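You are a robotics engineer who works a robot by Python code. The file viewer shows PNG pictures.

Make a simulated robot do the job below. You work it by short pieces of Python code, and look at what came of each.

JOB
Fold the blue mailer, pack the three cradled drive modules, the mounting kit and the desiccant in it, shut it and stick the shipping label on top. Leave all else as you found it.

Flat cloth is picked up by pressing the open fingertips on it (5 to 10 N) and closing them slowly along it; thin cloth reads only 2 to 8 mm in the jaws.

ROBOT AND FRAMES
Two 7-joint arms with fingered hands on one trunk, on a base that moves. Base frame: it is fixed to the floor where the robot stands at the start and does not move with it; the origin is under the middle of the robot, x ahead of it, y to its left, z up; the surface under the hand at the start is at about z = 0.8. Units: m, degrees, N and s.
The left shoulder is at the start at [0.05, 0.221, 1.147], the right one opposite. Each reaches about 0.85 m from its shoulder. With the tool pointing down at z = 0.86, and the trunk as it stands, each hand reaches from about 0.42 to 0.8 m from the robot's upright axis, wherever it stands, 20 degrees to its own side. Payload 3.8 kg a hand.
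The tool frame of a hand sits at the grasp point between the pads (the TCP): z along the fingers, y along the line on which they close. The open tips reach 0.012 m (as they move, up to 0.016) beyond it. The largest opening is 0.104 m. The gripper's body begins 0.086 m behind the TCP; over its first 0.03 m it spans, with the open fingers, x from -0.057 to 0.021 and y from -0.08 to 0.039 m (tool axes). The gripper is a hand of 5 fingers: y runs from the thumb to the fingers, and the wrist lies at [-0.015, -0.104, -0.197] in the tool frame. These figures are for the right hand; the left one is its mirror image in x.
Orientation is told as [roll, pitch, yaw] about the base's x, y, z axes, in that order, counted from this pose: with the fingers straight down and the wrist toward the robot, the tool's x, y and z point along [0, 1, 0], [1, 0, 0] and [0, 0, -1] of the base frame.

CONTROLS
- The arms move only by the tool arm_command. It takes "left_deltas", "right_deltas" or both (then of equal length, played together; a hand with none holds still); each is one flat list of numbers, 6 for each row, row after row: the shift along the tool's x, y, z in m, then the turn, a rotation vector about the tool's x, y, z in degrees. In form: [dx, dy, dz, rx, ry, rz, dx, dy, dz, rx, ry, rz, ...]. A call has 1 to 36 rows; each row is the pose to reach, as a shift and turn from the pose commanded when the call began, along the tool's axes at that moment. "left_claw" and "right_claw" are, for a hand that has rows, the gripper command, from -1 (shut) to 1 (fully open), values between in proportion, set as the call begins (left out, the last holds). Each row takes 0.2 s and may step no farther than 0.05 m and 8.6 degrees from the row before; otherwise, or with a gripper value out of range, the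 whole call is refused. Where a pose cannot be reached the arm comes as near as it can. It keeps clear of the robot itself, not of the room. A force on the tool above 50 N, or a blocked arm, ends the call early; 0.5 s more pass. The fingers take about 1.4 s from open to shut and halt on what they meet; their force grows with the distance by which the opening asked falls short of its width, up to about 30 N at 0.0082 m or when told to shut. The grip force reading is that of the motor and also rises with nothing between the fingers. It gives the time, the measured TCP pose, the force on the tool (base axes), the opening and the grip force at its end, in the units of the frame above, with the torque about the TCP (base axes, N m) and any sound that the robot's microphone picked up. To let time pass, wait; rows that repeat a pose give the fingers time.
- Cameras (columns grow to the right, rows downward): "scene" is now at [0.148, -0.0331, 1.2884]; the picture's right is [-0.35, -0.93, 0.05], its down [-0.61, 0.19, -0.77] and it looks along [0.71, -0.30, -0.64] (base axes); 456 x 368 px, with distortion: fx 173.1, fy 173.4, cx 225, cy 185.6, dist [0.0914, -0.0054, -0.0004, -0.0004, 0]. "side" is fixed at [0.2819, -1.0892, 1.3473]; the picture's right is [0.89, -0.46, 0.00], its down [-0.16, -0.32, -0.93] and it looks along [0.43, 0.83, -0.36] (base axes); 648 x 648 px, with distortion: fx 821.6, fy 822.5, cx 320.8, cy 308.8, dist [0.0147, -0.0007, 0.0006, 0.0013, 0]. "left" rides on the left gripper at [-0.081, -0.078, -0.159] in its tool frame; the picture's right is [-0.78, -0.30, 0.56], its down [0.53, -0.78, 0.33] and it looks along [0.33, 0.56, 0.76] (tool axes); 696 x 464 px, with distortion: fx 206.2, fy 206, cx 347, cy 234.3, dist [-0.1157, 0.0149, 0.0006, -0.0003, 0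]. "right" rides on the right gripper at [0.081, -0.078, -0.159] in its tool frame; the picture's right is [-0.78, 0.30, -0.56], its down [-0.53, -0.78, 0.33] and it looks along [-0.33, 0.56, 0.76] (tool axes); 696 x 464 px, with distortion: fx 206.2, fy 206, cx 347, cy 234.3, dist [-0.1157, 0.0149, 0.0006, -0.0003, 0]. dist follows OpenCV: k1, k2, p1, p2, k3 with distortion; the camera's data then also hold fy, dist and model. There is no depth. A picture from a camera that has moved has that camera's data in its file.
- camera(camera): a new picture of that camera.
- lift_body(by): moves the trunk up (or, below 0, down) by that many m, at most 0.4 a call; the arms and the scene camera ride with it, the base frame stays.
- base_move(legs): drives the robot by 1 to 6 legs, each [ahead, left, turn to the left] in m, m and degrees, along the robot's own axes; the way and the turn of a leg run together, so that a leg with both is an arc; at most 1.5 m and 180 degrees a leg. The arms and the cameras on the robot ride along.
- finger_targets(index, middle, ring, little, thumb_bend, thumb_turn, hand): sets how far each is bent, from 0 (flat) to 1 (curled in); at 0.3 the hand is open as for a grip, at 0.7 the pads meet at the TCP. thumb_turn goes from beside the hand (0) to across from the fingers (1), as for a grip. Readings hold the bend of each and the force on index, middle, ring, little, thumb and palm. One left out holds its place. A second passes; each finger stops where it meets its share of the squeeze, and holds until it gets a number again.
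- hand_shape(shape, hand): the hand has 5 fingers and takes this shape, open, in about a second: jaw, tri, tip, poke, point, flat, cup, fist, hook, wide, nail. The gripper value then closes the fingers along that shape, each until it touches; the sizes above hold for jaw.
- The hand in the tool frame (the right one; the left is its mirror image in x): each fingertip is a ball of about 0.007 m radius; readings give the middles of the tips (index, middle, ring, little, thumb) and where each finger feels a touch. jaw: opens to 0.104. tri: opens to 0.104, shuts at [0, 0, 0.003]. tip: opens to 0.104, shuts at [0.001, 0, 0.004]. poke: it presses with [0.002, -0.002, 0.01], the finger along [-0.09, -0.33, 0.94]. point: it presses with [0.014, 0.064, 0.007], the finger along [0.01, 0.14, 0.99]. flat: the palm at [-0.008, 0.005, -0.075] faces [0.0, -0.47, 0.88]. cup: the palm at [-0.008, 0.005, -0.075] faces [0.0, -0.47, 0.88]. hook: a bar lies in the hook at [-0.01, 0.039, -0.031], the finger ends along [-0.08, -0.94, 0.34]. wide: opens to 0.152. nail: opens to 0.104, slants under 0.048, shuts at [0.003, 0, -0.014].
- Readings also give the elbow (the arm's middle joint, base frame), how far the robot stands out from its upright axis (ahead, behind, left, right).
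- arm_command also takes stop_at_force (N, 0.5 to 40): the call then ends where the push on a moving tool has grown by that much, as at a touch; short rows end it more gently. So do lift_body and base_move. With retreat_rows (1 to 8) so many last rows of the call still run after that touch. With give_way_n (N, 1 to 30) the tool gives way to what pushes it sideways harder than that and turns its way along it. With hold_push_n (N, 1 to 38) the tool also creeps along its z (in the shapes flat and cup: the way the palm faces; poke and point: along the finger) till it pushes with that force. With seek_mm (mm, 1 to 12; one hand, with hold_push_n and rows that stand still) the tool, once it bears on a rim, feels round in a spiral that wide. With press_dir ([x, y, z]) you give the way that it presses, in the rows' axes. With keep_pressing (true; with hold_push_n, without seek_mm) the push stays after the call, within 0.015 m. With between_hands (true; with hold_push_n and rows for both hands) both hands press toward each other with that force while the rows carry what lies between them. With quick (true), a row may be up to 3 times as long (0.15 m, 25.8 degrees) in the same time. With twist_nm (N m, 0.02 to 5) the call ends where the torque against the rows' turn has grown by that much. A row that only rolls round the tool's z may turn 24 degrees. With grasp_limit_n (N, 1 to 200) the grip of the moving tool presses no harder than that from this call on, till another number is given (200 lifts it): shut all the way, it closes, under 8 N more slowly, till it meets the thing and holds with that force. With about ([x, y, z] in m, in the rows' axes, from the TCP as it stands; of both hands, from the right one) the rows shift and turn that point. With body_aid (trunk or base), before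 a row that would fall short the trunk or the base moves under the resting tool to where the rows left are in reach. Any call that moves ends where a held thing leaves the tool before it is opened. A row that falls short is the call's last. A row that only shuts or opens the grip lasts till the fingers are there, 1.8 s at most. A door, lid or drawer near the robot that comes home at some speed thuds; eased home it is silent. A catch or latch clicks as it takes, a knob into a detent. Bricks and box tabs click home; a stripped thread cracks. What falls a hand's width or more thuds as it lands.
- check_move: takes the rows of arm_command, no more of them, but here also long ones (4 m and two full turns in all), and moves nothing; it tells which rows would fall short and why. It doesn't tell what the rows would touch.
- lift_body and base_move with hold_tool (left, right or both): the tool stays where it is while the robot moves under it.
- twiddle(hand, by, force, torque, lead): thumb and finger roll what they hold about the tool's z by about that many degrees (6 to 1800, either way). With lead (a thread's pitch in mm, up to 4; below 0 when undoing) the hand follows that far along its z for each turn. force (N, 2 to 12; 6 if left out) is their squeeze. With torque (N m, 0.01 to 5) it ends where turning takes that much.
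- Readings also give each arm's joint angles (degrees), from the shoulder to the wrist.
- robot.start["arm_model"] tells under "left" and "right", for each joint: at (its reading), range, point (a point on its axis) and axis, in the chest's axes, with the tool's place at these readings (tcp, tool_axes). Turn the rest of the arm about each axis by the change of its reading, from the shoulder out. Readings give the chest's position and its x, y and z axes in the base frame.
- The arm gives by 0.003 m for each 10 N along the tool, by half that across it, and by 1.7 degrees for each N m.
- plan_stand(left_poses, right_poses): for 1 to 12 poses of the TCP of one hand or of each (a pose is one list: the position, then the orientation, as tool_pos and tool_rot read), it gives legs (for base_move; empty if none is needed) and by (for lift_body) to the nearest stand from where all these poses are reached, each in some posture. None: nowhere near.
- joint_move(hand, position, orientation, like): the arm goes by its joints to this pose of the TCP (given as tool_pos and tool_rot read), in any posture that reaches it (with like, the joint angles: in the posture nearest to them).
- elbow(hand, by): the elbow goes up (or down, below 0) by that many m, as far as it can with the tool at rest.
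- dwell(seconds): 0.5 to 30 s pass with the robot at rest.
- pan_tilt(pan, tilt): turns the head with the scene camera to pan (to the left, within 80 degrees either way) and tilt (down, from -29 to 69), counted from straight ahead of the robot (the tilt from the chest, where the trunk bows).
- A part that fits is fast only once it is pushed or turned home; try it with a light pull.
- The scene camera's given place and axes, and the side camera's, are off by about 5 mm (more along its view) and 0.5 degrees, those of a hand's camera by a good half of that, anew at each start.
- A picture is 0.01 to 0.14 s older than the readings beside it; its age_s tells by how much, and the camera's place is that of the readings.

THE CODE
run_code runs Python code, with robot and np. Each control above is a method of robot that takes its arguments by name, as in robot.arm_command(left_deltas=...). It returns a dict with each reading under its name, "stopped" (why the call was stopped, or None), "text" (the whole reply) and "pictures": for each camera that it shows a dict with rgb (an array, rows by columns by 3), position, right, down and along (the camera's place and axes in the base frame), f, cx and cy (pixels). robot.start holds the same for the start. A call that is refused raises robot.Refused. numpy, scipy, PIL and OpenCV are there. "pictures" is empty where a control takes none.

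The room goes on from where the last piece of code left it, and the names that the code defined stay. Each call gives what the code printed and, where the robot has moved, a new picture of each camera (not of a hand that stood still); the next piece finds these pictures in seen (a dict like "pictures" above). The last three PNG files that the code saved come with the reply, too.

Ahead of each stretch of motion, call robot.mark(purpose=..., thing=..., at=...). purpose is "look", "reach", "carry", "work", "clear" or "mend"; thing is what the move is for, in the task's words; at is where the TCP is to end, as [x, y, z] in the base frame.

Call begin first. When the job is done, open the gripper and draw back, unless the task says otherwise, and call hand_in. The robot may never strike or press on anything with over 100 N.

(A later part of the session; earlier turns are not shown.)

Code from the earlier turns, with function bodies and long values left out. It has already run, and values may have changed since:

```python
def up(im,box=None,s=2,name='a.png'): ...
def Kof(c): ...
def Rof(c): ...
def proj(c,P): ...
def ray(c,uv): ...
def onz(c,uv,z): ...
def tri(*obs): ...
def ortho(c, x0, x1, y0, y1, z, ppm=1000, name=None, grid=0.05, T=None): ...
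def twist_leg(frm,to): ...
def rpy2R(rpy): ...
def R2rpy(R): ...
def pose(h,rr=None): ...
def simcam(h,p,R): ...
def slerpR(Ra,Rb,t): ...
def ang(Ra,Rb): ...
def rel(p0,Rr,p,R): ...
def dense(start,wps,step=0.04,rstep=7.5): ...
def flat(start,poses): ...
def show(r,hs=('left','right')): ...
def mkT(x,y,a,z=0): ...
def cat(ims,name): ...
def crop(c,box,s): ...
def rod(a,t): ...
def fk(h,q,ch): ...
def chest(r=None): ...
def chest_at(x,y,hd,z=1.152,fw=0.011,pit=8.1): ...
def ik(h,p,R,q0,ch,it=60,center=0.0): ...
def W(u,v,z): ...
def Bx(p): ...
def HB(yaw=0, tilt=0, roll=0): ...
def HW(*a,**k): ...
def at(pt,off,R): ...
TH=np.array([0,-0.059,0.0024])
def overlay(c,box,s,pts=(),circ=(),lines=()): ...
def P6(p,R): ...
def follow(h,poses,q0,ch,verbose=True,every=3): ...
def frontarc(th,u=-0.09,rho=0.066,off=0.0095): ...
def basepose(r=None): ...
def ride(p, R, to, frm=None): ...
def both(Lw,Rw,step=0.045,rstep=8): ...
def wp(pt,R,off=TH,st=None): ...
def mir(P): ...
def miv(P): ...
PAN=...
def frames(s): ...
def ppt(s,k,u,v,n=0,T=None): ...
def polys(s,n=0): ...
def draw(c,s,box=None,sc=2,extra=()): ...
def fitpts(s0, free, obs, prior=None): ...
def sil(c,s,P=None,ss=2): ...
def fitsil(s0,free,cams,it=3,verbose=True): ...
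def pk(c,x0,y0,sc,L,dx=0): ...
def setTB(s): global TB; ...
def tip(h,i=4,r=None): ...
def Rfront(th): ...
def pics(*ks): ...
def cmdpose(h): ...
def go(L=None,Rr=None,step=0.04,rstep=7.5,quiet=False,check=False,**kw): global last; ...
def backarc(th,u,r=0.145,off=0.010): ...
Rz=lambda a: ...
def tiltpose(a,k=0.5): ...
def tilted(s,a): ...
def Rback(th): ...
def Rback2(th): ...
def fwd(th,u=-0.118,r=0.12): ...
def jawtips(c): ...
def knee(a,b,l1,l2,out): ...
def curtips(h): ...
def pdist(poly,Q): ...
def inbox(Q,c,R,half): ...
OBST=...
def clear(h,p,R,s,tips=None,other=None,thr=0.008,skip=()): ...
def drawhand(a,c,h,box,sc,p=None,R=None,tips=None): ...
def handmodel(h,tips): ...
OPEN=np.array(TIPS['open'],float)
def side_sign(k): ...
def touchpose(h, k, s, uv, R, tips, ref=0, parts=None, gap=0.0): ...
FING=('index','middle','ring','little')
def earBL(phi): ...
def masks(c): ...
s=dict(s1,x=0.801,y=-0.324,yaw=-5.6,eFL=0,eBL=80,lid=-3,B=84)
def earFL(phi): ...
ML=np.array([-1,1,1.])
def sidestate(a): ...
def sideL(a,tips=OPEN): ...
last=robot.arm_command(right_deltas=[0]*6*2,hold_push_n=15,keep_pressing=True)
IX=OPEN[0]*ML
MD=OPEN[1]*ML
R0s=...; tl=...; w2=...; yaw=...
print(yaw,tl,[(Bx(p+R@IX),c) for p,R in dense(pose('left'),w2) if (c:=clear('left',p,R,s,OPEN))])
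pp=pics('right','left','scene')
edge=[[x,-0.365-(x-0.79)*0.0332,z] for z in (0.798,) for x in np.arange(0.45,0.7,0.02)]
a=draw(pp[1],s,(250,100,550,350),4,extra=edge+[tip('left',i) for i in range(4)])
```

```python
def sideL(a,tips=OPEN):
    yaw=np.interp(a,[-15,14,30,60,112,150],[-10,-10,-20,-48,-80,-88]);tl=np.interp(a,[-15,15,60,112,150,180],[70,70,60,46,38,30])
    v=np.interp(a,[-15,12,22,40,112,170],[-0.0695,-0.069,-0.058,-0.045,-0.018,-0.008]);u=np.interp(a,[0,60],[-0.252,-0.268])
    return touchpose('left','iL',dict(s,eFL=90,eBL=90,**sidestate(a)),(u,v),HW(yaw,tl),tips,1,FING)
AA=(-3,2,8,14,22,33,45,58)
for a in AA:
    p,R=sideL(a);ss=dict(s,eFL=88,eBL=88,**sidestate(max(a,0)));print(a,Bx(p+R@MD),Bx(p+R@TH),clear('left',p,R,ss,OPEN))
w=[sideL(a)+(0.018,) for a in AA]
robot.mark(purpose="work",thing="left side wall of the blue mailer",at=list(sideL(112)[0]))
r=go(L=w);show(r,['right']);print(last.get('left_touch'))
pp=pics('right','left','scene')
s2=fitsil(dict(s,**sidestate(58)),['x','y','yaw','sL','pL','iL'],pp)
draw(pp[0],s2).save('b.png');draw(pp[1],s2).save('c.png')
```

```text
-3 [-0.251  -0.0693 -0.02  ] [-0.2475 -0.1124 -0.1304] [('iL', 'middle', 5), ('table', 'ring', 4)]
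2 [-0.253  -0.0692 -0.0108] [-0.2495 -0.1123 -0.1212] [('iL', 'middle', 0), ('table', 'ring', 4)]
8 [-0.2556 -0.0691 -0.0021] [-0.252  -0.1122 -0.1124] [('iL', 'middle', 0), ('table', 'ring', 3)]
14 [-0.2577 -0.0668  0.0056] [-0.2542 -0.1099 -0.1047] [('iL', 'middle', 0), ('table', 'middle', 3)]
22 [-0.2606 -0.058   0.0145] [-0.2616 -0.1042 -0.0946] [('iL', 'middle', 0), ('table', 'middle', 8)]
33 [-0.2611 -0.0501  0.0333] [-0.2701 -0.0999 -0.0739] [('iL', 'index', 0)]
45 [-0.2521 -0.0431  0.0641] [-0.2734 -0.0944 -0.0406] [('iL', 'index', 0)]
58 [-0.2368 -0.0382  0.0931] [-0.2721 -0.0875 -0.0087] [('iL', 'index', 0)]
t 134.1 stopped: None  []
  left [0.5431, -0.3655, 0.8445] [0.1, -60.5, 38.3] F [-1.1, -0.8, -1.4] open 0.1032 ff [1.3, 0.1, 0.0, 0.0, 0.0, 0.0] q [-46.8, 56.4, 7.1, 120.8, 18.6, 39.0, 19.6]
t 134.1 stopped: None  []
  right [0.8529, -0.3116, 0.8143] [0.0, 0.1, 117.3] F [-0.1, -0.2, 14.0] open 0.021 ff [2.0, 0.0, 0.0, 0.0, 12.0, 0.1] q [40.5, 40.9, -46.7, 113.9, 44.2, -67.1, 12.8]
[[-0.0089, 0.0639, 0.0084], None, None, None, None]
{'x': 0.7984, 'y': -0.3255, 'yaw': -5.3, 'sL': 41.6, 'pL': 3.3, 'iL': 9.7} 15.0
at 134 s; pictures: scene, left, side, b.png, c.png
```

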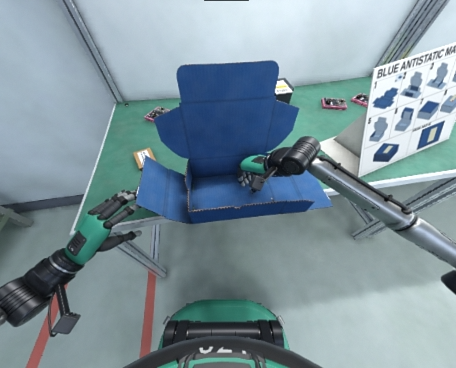

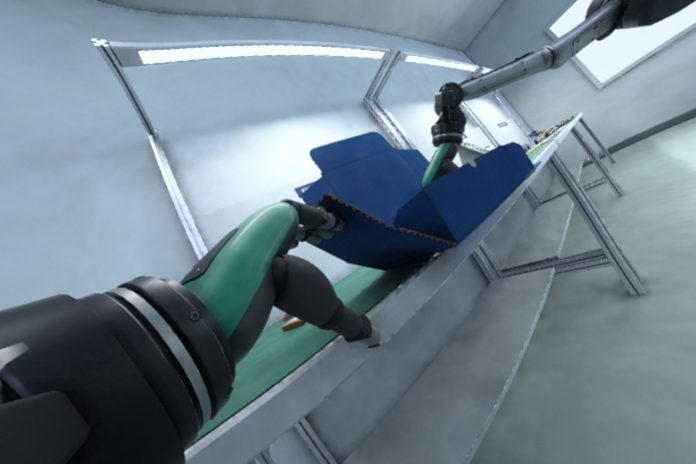

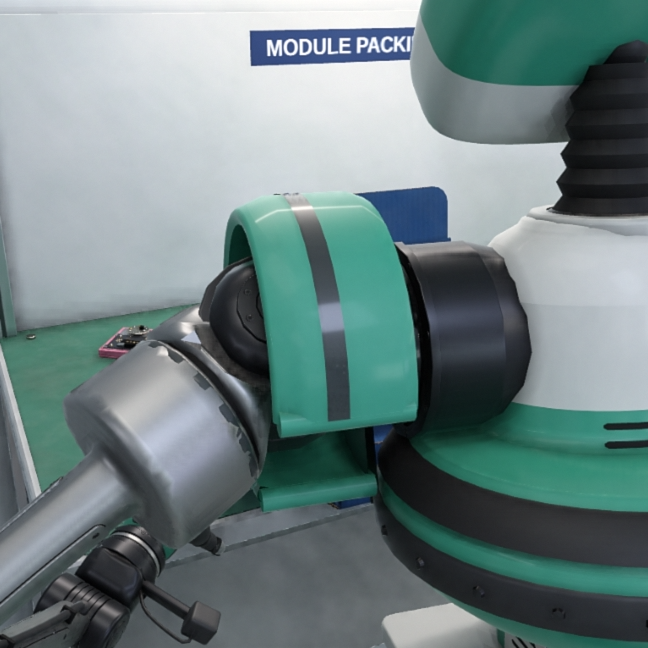

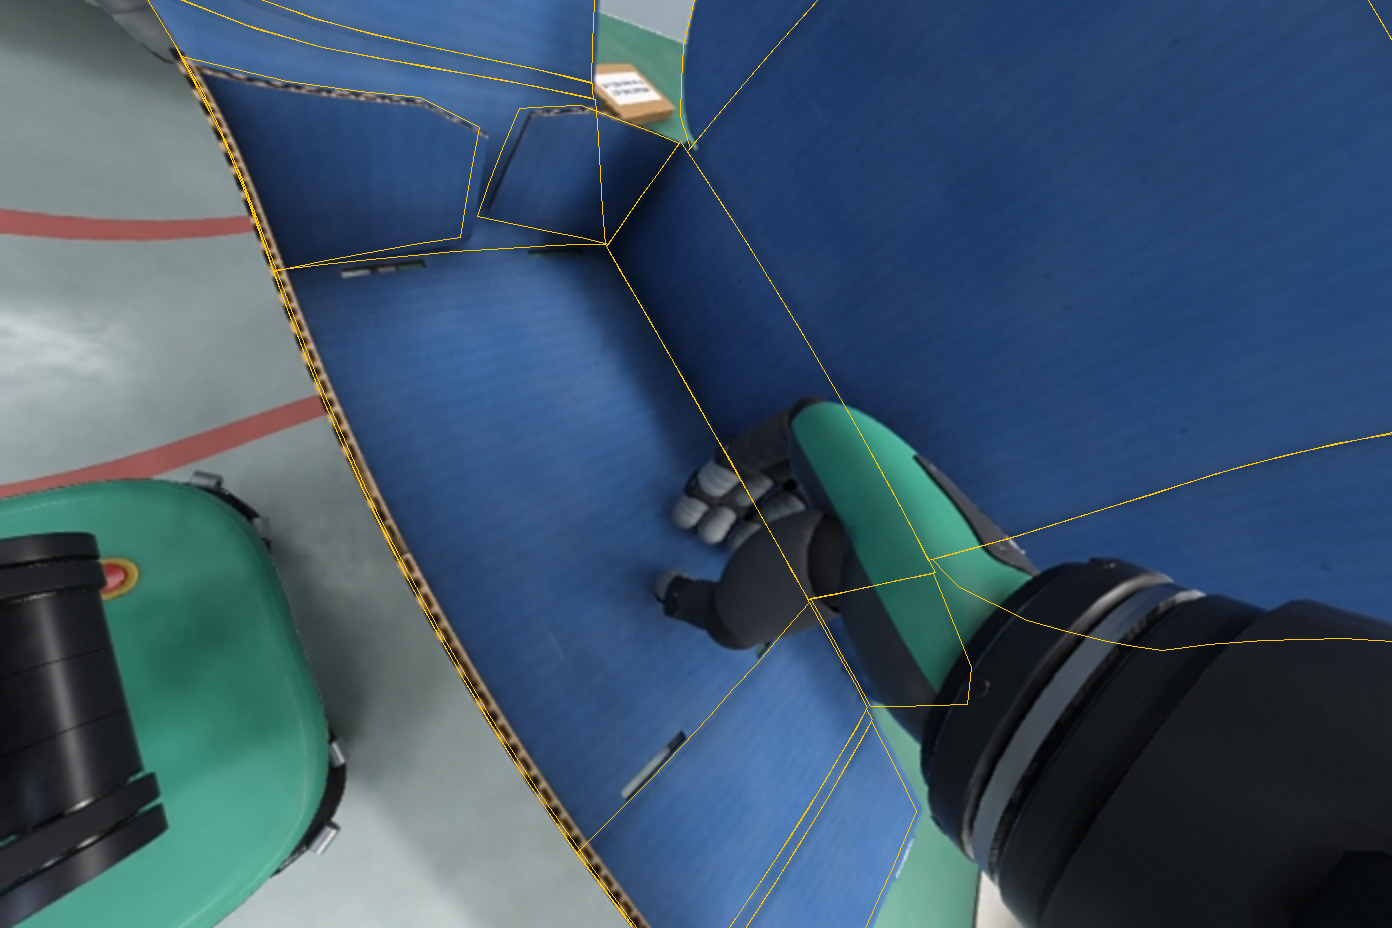

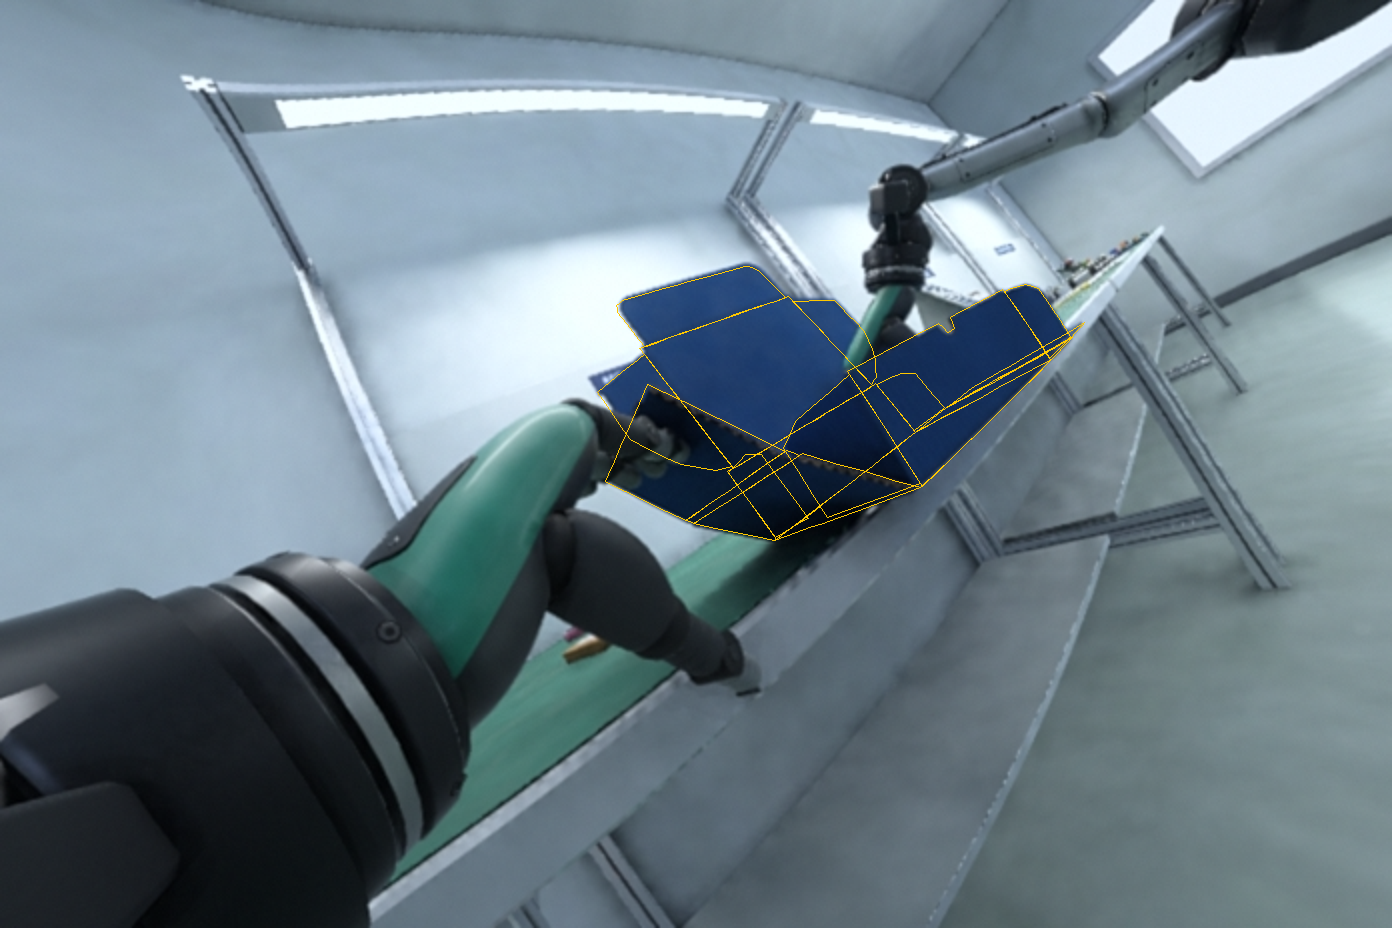

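```python
s.update(x=0.7995,y=-0.3245,yaw=-5.5,eBL=86);setTB(s)
AA=(70,84,98,112,126,140)
for a in AA:
    p,R=sideL(a);ss=dict(s,eFL=90,eBL=90,**sidestate(max(a,0)));print(a,Bx(p+R@MD),Bx(p+R@TH),clear('left',p,R,ss,OPEN))
w=[sideL(a)+(0.022,) for a in AA]
robot.mark(purpose="work",thing="left side wall of the blue mailer",at=list(w[-1][0]))
r=go(L=w);show(r,['right']);print(last.get('left_touch'))
pp=pics('right','left','scene')
s2=fitsil(dict(s,eFL=90,eBL=90,**sidestate(140)),['sL','pL','iL','B','lid'],pp)
draw(pp[0],s2).save('b.png');draw(pp[1],s2).save('c.png')
```

```text
70 [-0.2157 -0.0337  0.1141] [-0.262  -0.0808  0.0156] [('iL', 'index', 0)]
84 [-0.1847 -0.0285  0.132 ] [-0.2432 -0.071   0.038 ] [('iL', 'index', 0)]
98 [-0.1504 -0.0232  0.1416] [-0.2203 -0.0584  0.0525] [('iL', 'index', 0)]
112 [-0.1141 -0.018   0.142 ] [-0.194  -0.0433  0.0582] [('iL', 'index', 0)]
126 [-0.1001 -0.0156  0.1371] [-0.1854 -0.0372  0.0577] [('iL', 'index', 0)]
140 [-0.0877 -0.0132  0.129 ] [-0.178  -0.0307  0.0542] [('iL', 'middle', 0)]
t 136.7 stopped: None  []
  left [0.6641, -0.341, 0.8949] [0.1, -40.0, -1.5] F [-1.5, 0.3, 1.0] open 0.1028 ff [0.1, 2.0, 0.0, 0.0, 0.0, 0.0] q [-51.5, 120.1, 23.3, 115.2, 34.8, 39.7, 37.1]
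t 136.7 stopped: None  []
  right [0.8531, -0.3116, 0.8143] [0.0, 0.0, 117.5] F [0.4, -1.5, 13.9] open 0.0214 ff [3.6, 0.0, 0.0, 0.0, 10.3, 0.0] q [40.4, 40.9, -46.6, 113.9, 44.1, -66.9, 12.8]
[None, [0.007, 0.0606, 0.0114], None, None, None]
{'sL': 84.8, 'pL': 29.5, 'iL': 25.0, 'B': 84.4, 'lid': -3.0} 37.38
at 137 s; pictures: scene, left, side, b.png, c.png
```

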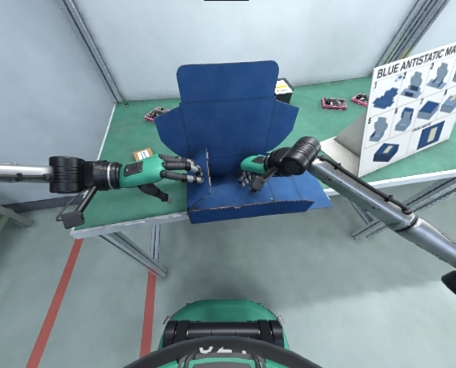

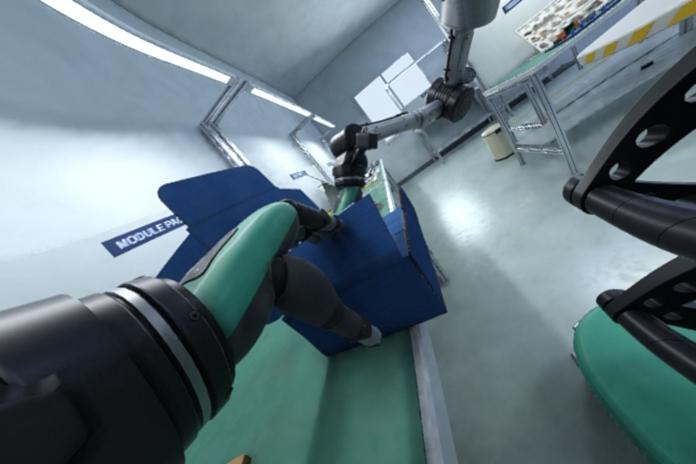

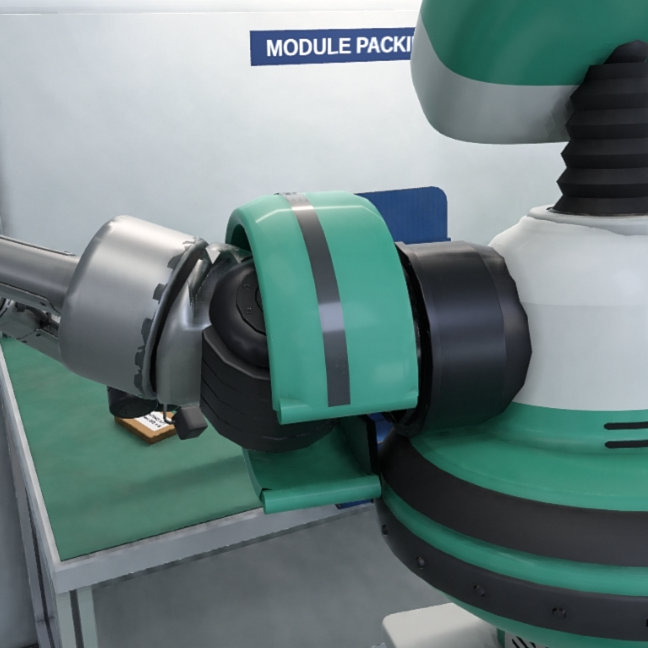

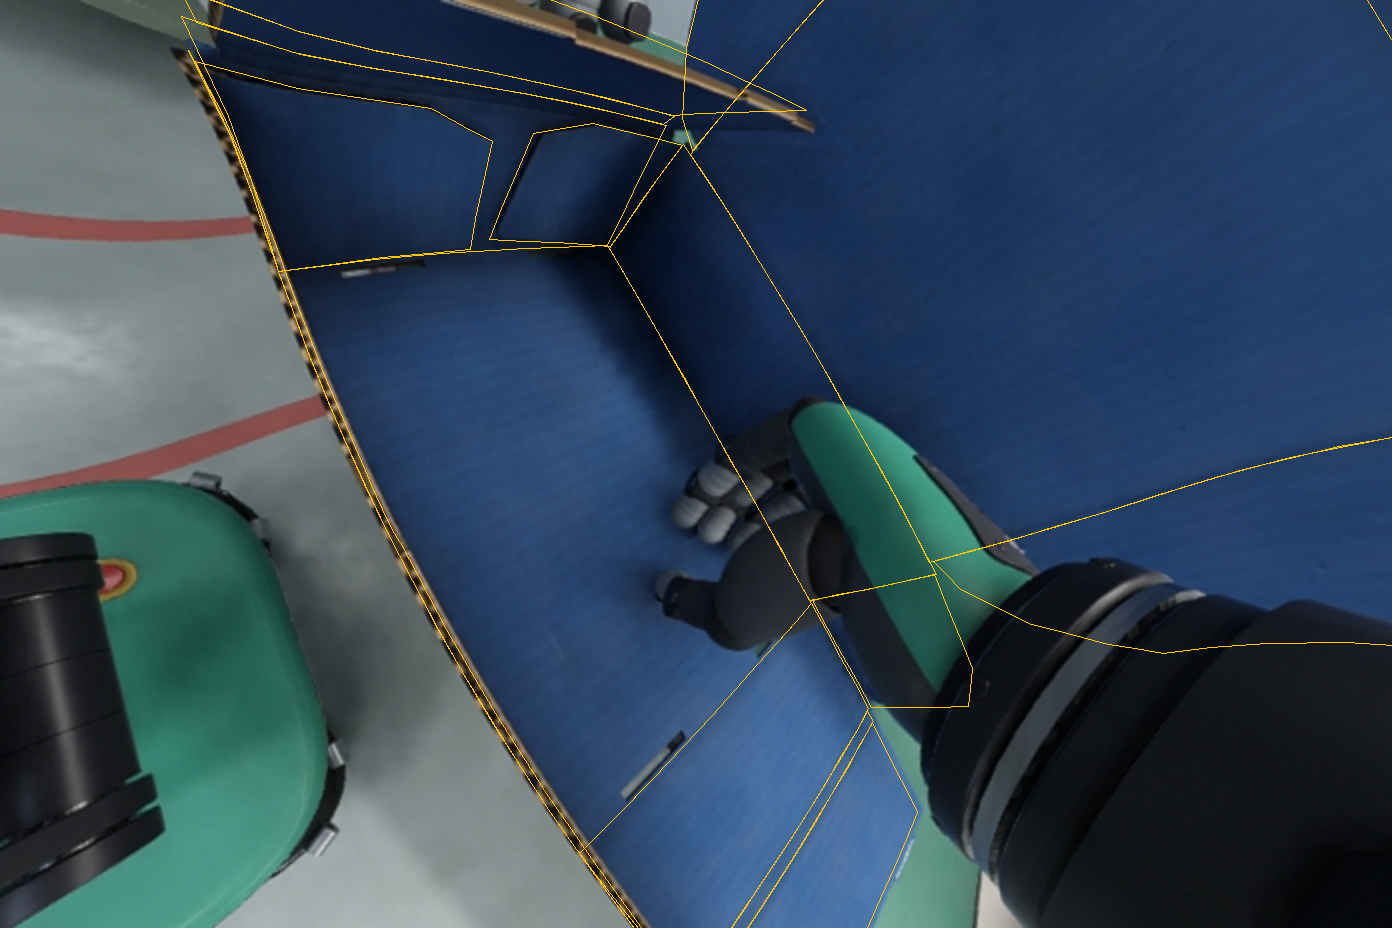

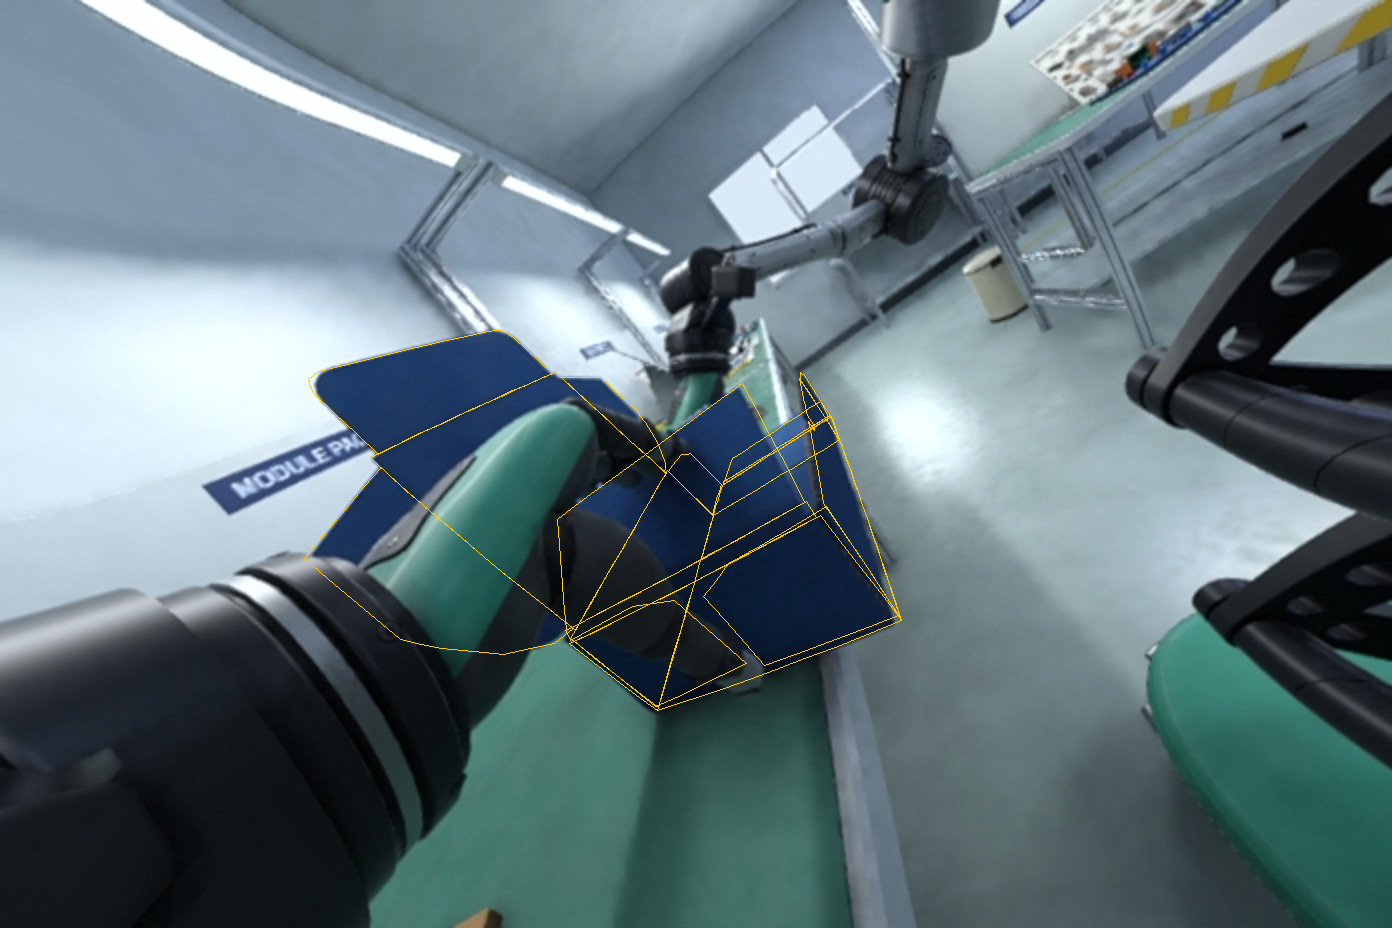

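```python
robot.mark(purpose="work",thing="roll the left side wall of the blue mailer in",at=list(W(-0.12,-0.01,0.05)))
last=robot.finger_targets(index=0.36,middle=0.36,ring=0.36,little=0.36,thumb_bend=0.62,hand='left');show(last,['left']);print(last['left_fingertips'])
tp=curtips('left');THc=tp[4]*ML;MDc=tp[1]*ML
print(Bx(tip('left')),Bx(tip('left',1)))
def rollpose(t,ut,zt): return wp(W(ut,-0.016,zt),HW(-88,t),THc)
for t,ut,zt in ((34,-0.142,0.072),(27,-0.1395,0.061),(15,-0.139,0.057),(3,-0.139,0.054),(-10,-0.139,0.052)):
    p,R=rollpose(t,ut,zt);b=Bx(p+R@MDc)
    for a in range(140,272,2):
        ss=dict(s,eFL=90,eBL=90,**sidestate(a));c=clear('left',p,R,ss,tp,thr=0.002)
        if not any(x[0]=='iL' and x[2]<0 for x in c) and (frames(ss)['iL'][0].T@(p+R@MDc-frames(ss)['iL'][1]))[2]<0: break
    print(t,b,a,c,frames(ss)['iL'][0].T@(p+R@MDc-frames(ss)['iL'][1]))
```

```text
t 137.9 stopped: None  []
  left [0.6641, -0.3413, 0.8954] [0.2, -40.0, -1.5] F [-0.7, -0.2, 1.7] open 0.0594 ff [0.0, 2.2, 0.0, 0.0, 0.0, 0.0] q [-51.4, 119.9, 23.3, 115.4, 34.9, 39.7, 37.0]
[[-0.0064, 0.0548, 0.0041], [0.0103, 0.0497, 0.0043], [0.0269, 0.0517, 0.0003], [0.0436, 0.0528, -0.0162], [-0.0058, -0.0196, 0.0026]]
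[-0.1461 -0.0364  0.0808] [-0.0932 -0.0166  0.1241]
34 [-0.0842  0.0021  0.1093] 162 [('iL', 'middle', 1)] [-0.2572  0.0021 -0.0095]
27 [-0.0776  0.0023  0.0909] 184 [('iL', 'middle', 0)] [-0.2571  0.0023 -0.008 ]
15 [-0.0722  0.0024  0.0733] 204 [('iL', 'middle', 0)] [-0.2626  0.0024 -0.009 ]
3 [-0.0703  0.0025  0.0559] 218 [('iL', 'middle', 0)] [-0.2703  0.0025 -0.0083]
-10 [-0.0717  0.0025  0.0383] 232 [('iL', 'middle', 2)] [-0.2787  0.0025 -0.0101]
at 138 s; pictures: scene, left, side
```

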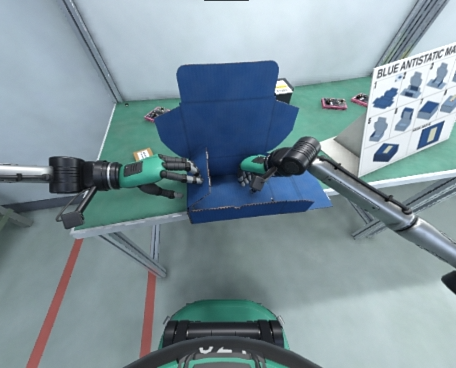

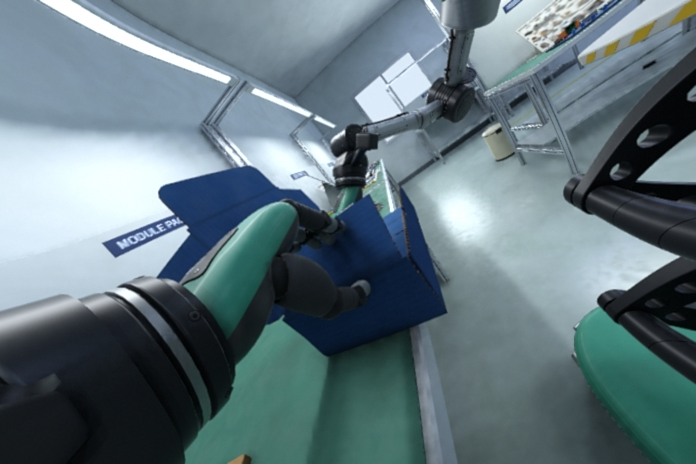

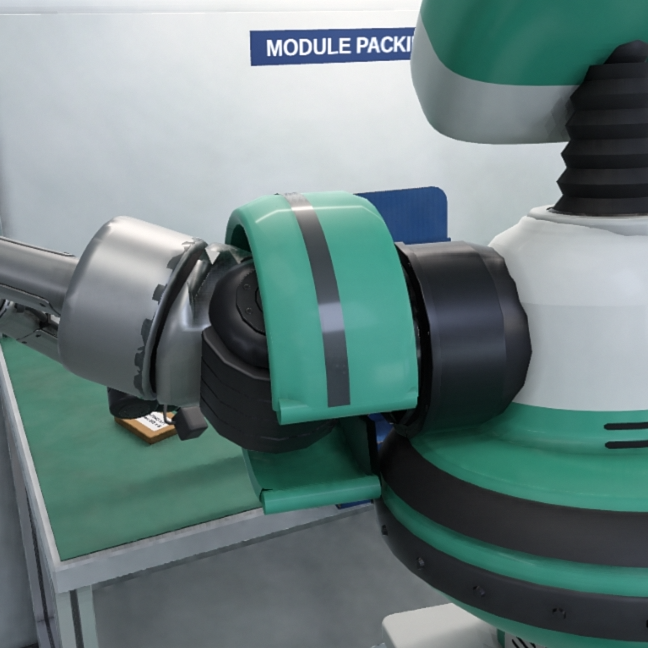

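```python
import inspect
print(s)
print(THc, MDc)
ps = pics('scene','left','right')
```

```text
{'x': 0.7995, 'y': -0.3245, 'yaw': -5.5, 'z': 0.0, 'rx': 0.0, 'ry': 0.0, 'F': 88.5, 'B': 84, 'eFL': 85, 'eFR': 0, 'eBL': 86, 'eBR': 0.0, 'sL': 0.0, 'pL': 0.0, 'iL': 0.0, 'sR': 0.0, 'pR': 0.0, 'iR': 0.0, 'lid': -3, 'wL': 0, 'wR': 0.0, 'tuck': 0}
[-0.0058 -0.0196  0.0026] [0.0103 0.0497 0.0043]
at 138 s; pictures: none, as the robot has not moved
```

```python
print({k:v[:3] for k,v in PAN.items()})
print(OBST)
s1=dict(s,eFL=90,eBL=90,**sidestate(140))
cs,cl,cr=ps
draw(cs,s1,None,2).save('a.png');draw(cl,s1,None,2).save('b.png');draw(cr,s1,None,2).save('c.png')
```

```text
{'base': (None, None, None), 'F': ('base', (0, -0.084), (-1, 0)), 'B': ('base', (0, 0.084), (1, 0)), 'eFL': ('F', (-0.125, 0), (0, 1)), 'eFR': ('F', (0.125, 0), (0, -1)), 'eBL': ('B', (-0.125, 0), (0, 1)), 'eBR': ('B', (0.125, 0), (0, -1)), 'sL': ('base', (-0.127, 0), (0, 1)), 'pL': ('sL', (-0.206, 0), (0, 1)), 'iL': ('pL', (-0.214, 0), (0, 1)), 'sR': ('base', (0.127, 0), (0, -1)), 'pR': ('sR', (0.206, 0), (0, -1)), 'iR': ('pR', (0.214, 0), (0, -1)), 'lid': ('B', (0, 0.161), (1, 0)), 'wL': ('lid', (-0.118, 0), (0, 1)), 'wR': ('lid', (0.118, 0), (0, -1)), 'tuck': ('lid', (0, 0.326), (1, 0))}
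{'table': (array([ 1.0015, -0.0218,  0.782 ]), array([[ 0.9995,  0.0332,  0.    ],
       [-0.0332,  0.9995, -0.    ],
       [-0.    ,  0.    ,  1.    ]]), array([0.64 , 0.35 , 0.018])), 'card': (array([ 1.4082, -0.2226,  0.9325]), array([[ 0.9735, -0.118 ,  0.1958],
       [ 0.2286,  0.5025, -0.8338],
       [ 0.    ,  0.8565,  0.5161]]), array([0.21 , 0.153, 0.002]))}
at 138 s; pictures: a.png, b.png, c.png
```

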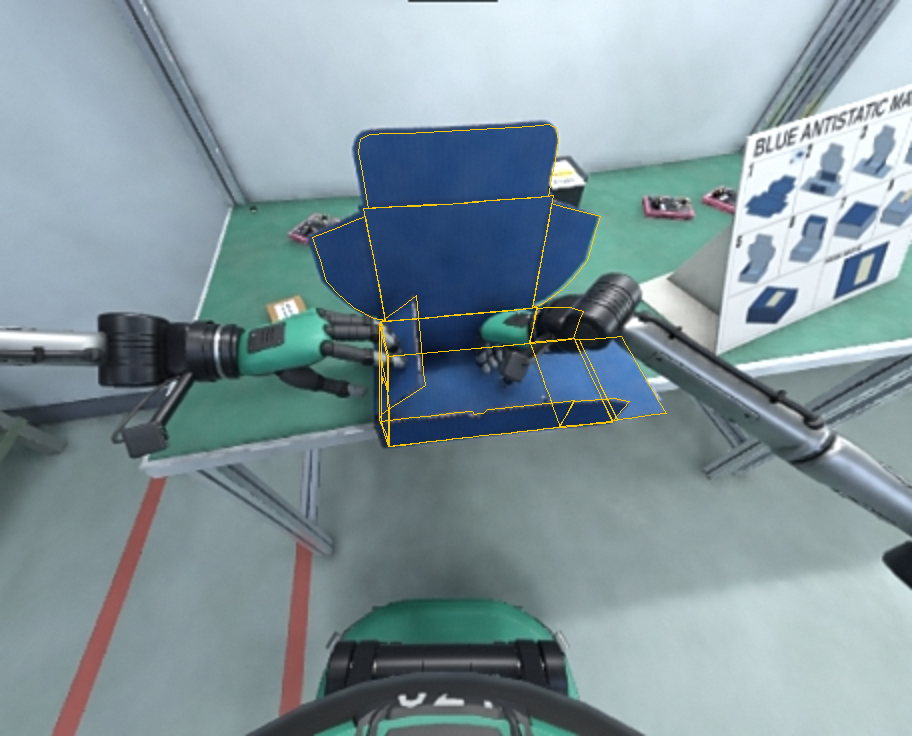

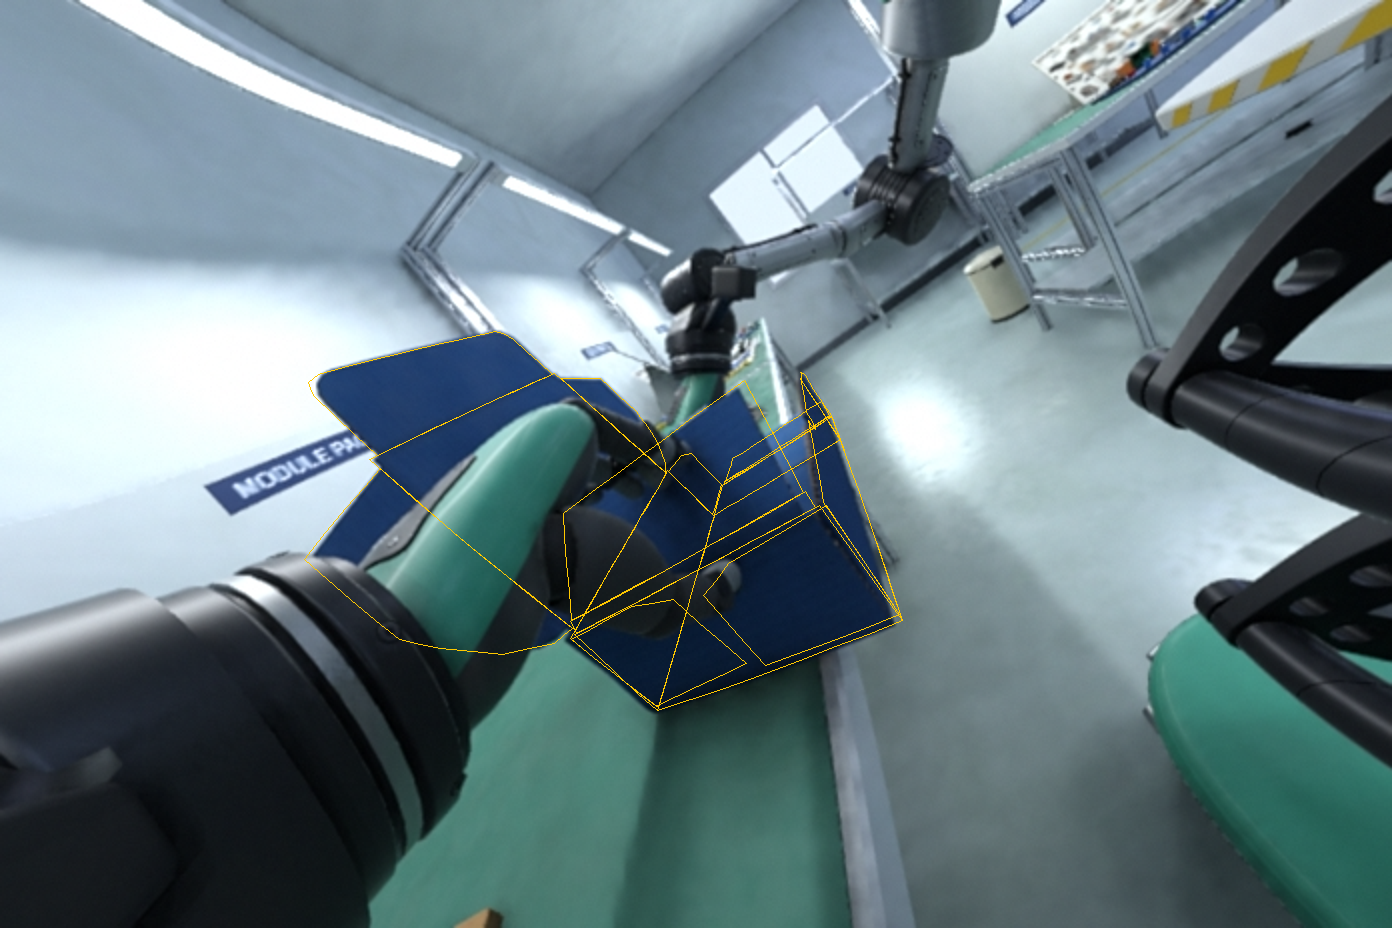

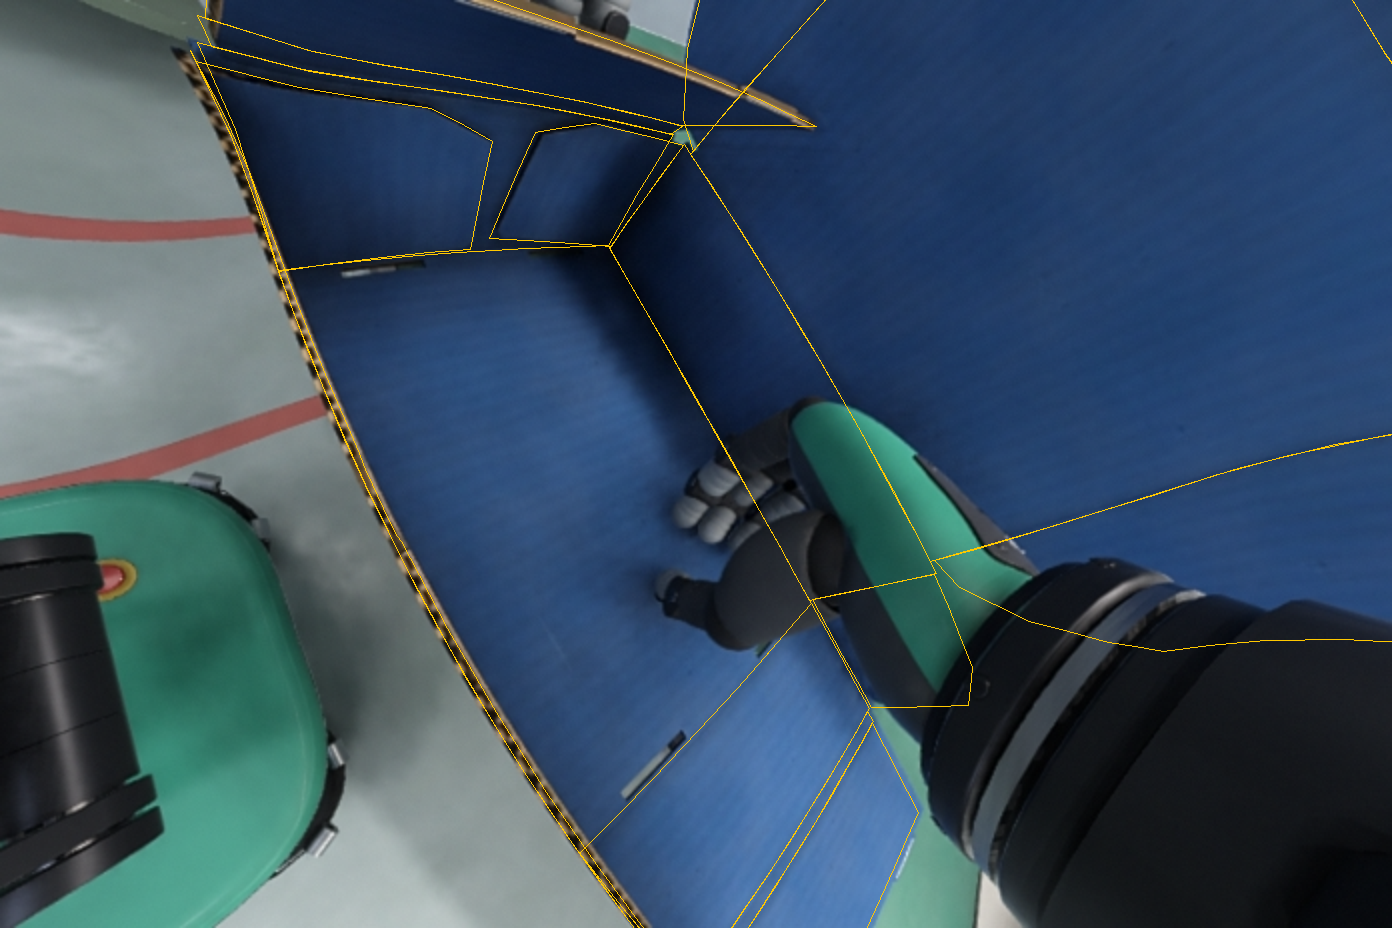

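```python
wps=[rollpose(*a) for a in [(34,-0.142,0.072),(27,-0.1395,0.061),(15,-0.139,0.057)]]
for p,R in wps: print(np.round(Bx(p+R@MDc),3),np.round(Bx(p+R@THc),3),clear('left',p,R,s1,skip=('iL','pL','sL')))
robot.mark(purpose='work',thing='blue mailer: left inner panel',at=[float(x) for x in wps[-1][0]])
r=go(L=wps,step=0.01,rstep=4)
print(np.round(Bx(tip('left',1)),3),np.round(Bx(tip('left',4)),3))
```

```text
[-0.084  0.002  0.109] [-0.142 -0.016  0.072] [('eFL', 'thumb', 8)]
[-0.078  0.002  0.091] [-0.139 -0.016  0.061] [('eFL', 'thumb', 5)]
[-0.072  0.002  0.073] [-0.139 -0.016  0.057] [('eFL', 'thumb', 4)]
t 140.0 stopped: None  []
  left [0.6771, -0.3204, 0.8635] [-0.1, -15.2, -3.4] F [-0.3, 0.1, 2.4] open 0.0601 ff [0.0, 2.2, 0.1, 0.1, 0.0, 0.0] q [-44.4, 141.4, 20.5, 112.9, 29.2, 25.9, 55.7]
[-0.074  0.005  0.073] [-0.14  -0.014  0.056]
at 140 s; pictures: scene, left, side
```

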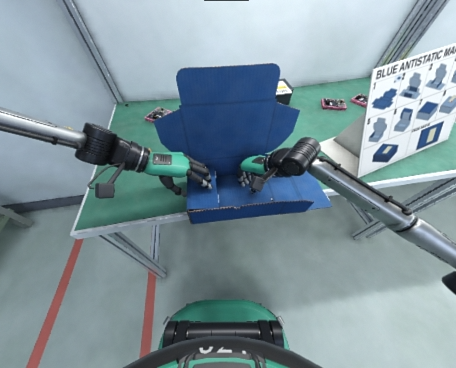

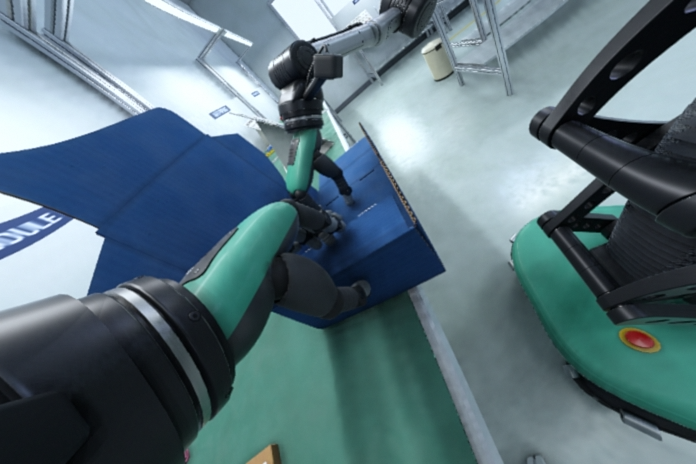

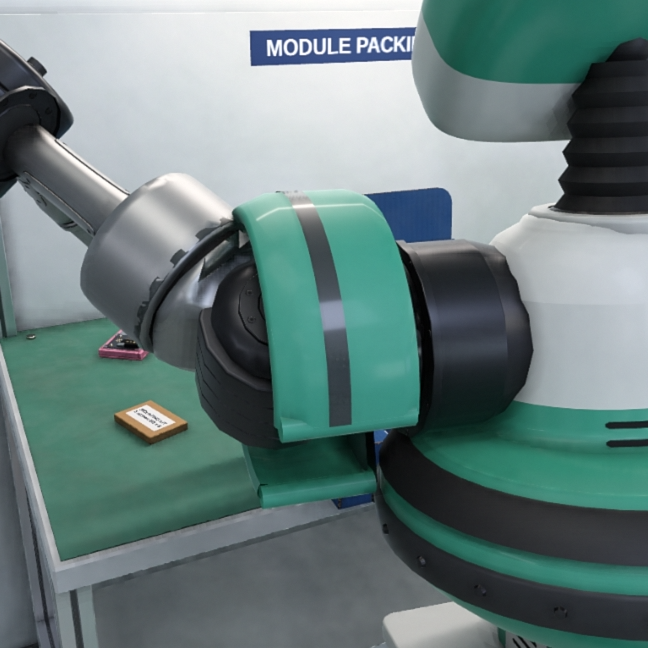

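```python
cs,cl,cr=pics('scene','left','right')
s1=dict(s,eFL=90,eBL=90,**sidestate(198))
cat([crop(cr,(60,0,460,260),3)],'a.png');draw(cr,s1,(60,0,460,260),3).save('b.png');crop(cs,(160,140,280,240),8).save('c.png')
```

```text
at 140 s; pictures: a.png, b.png, c.png
```

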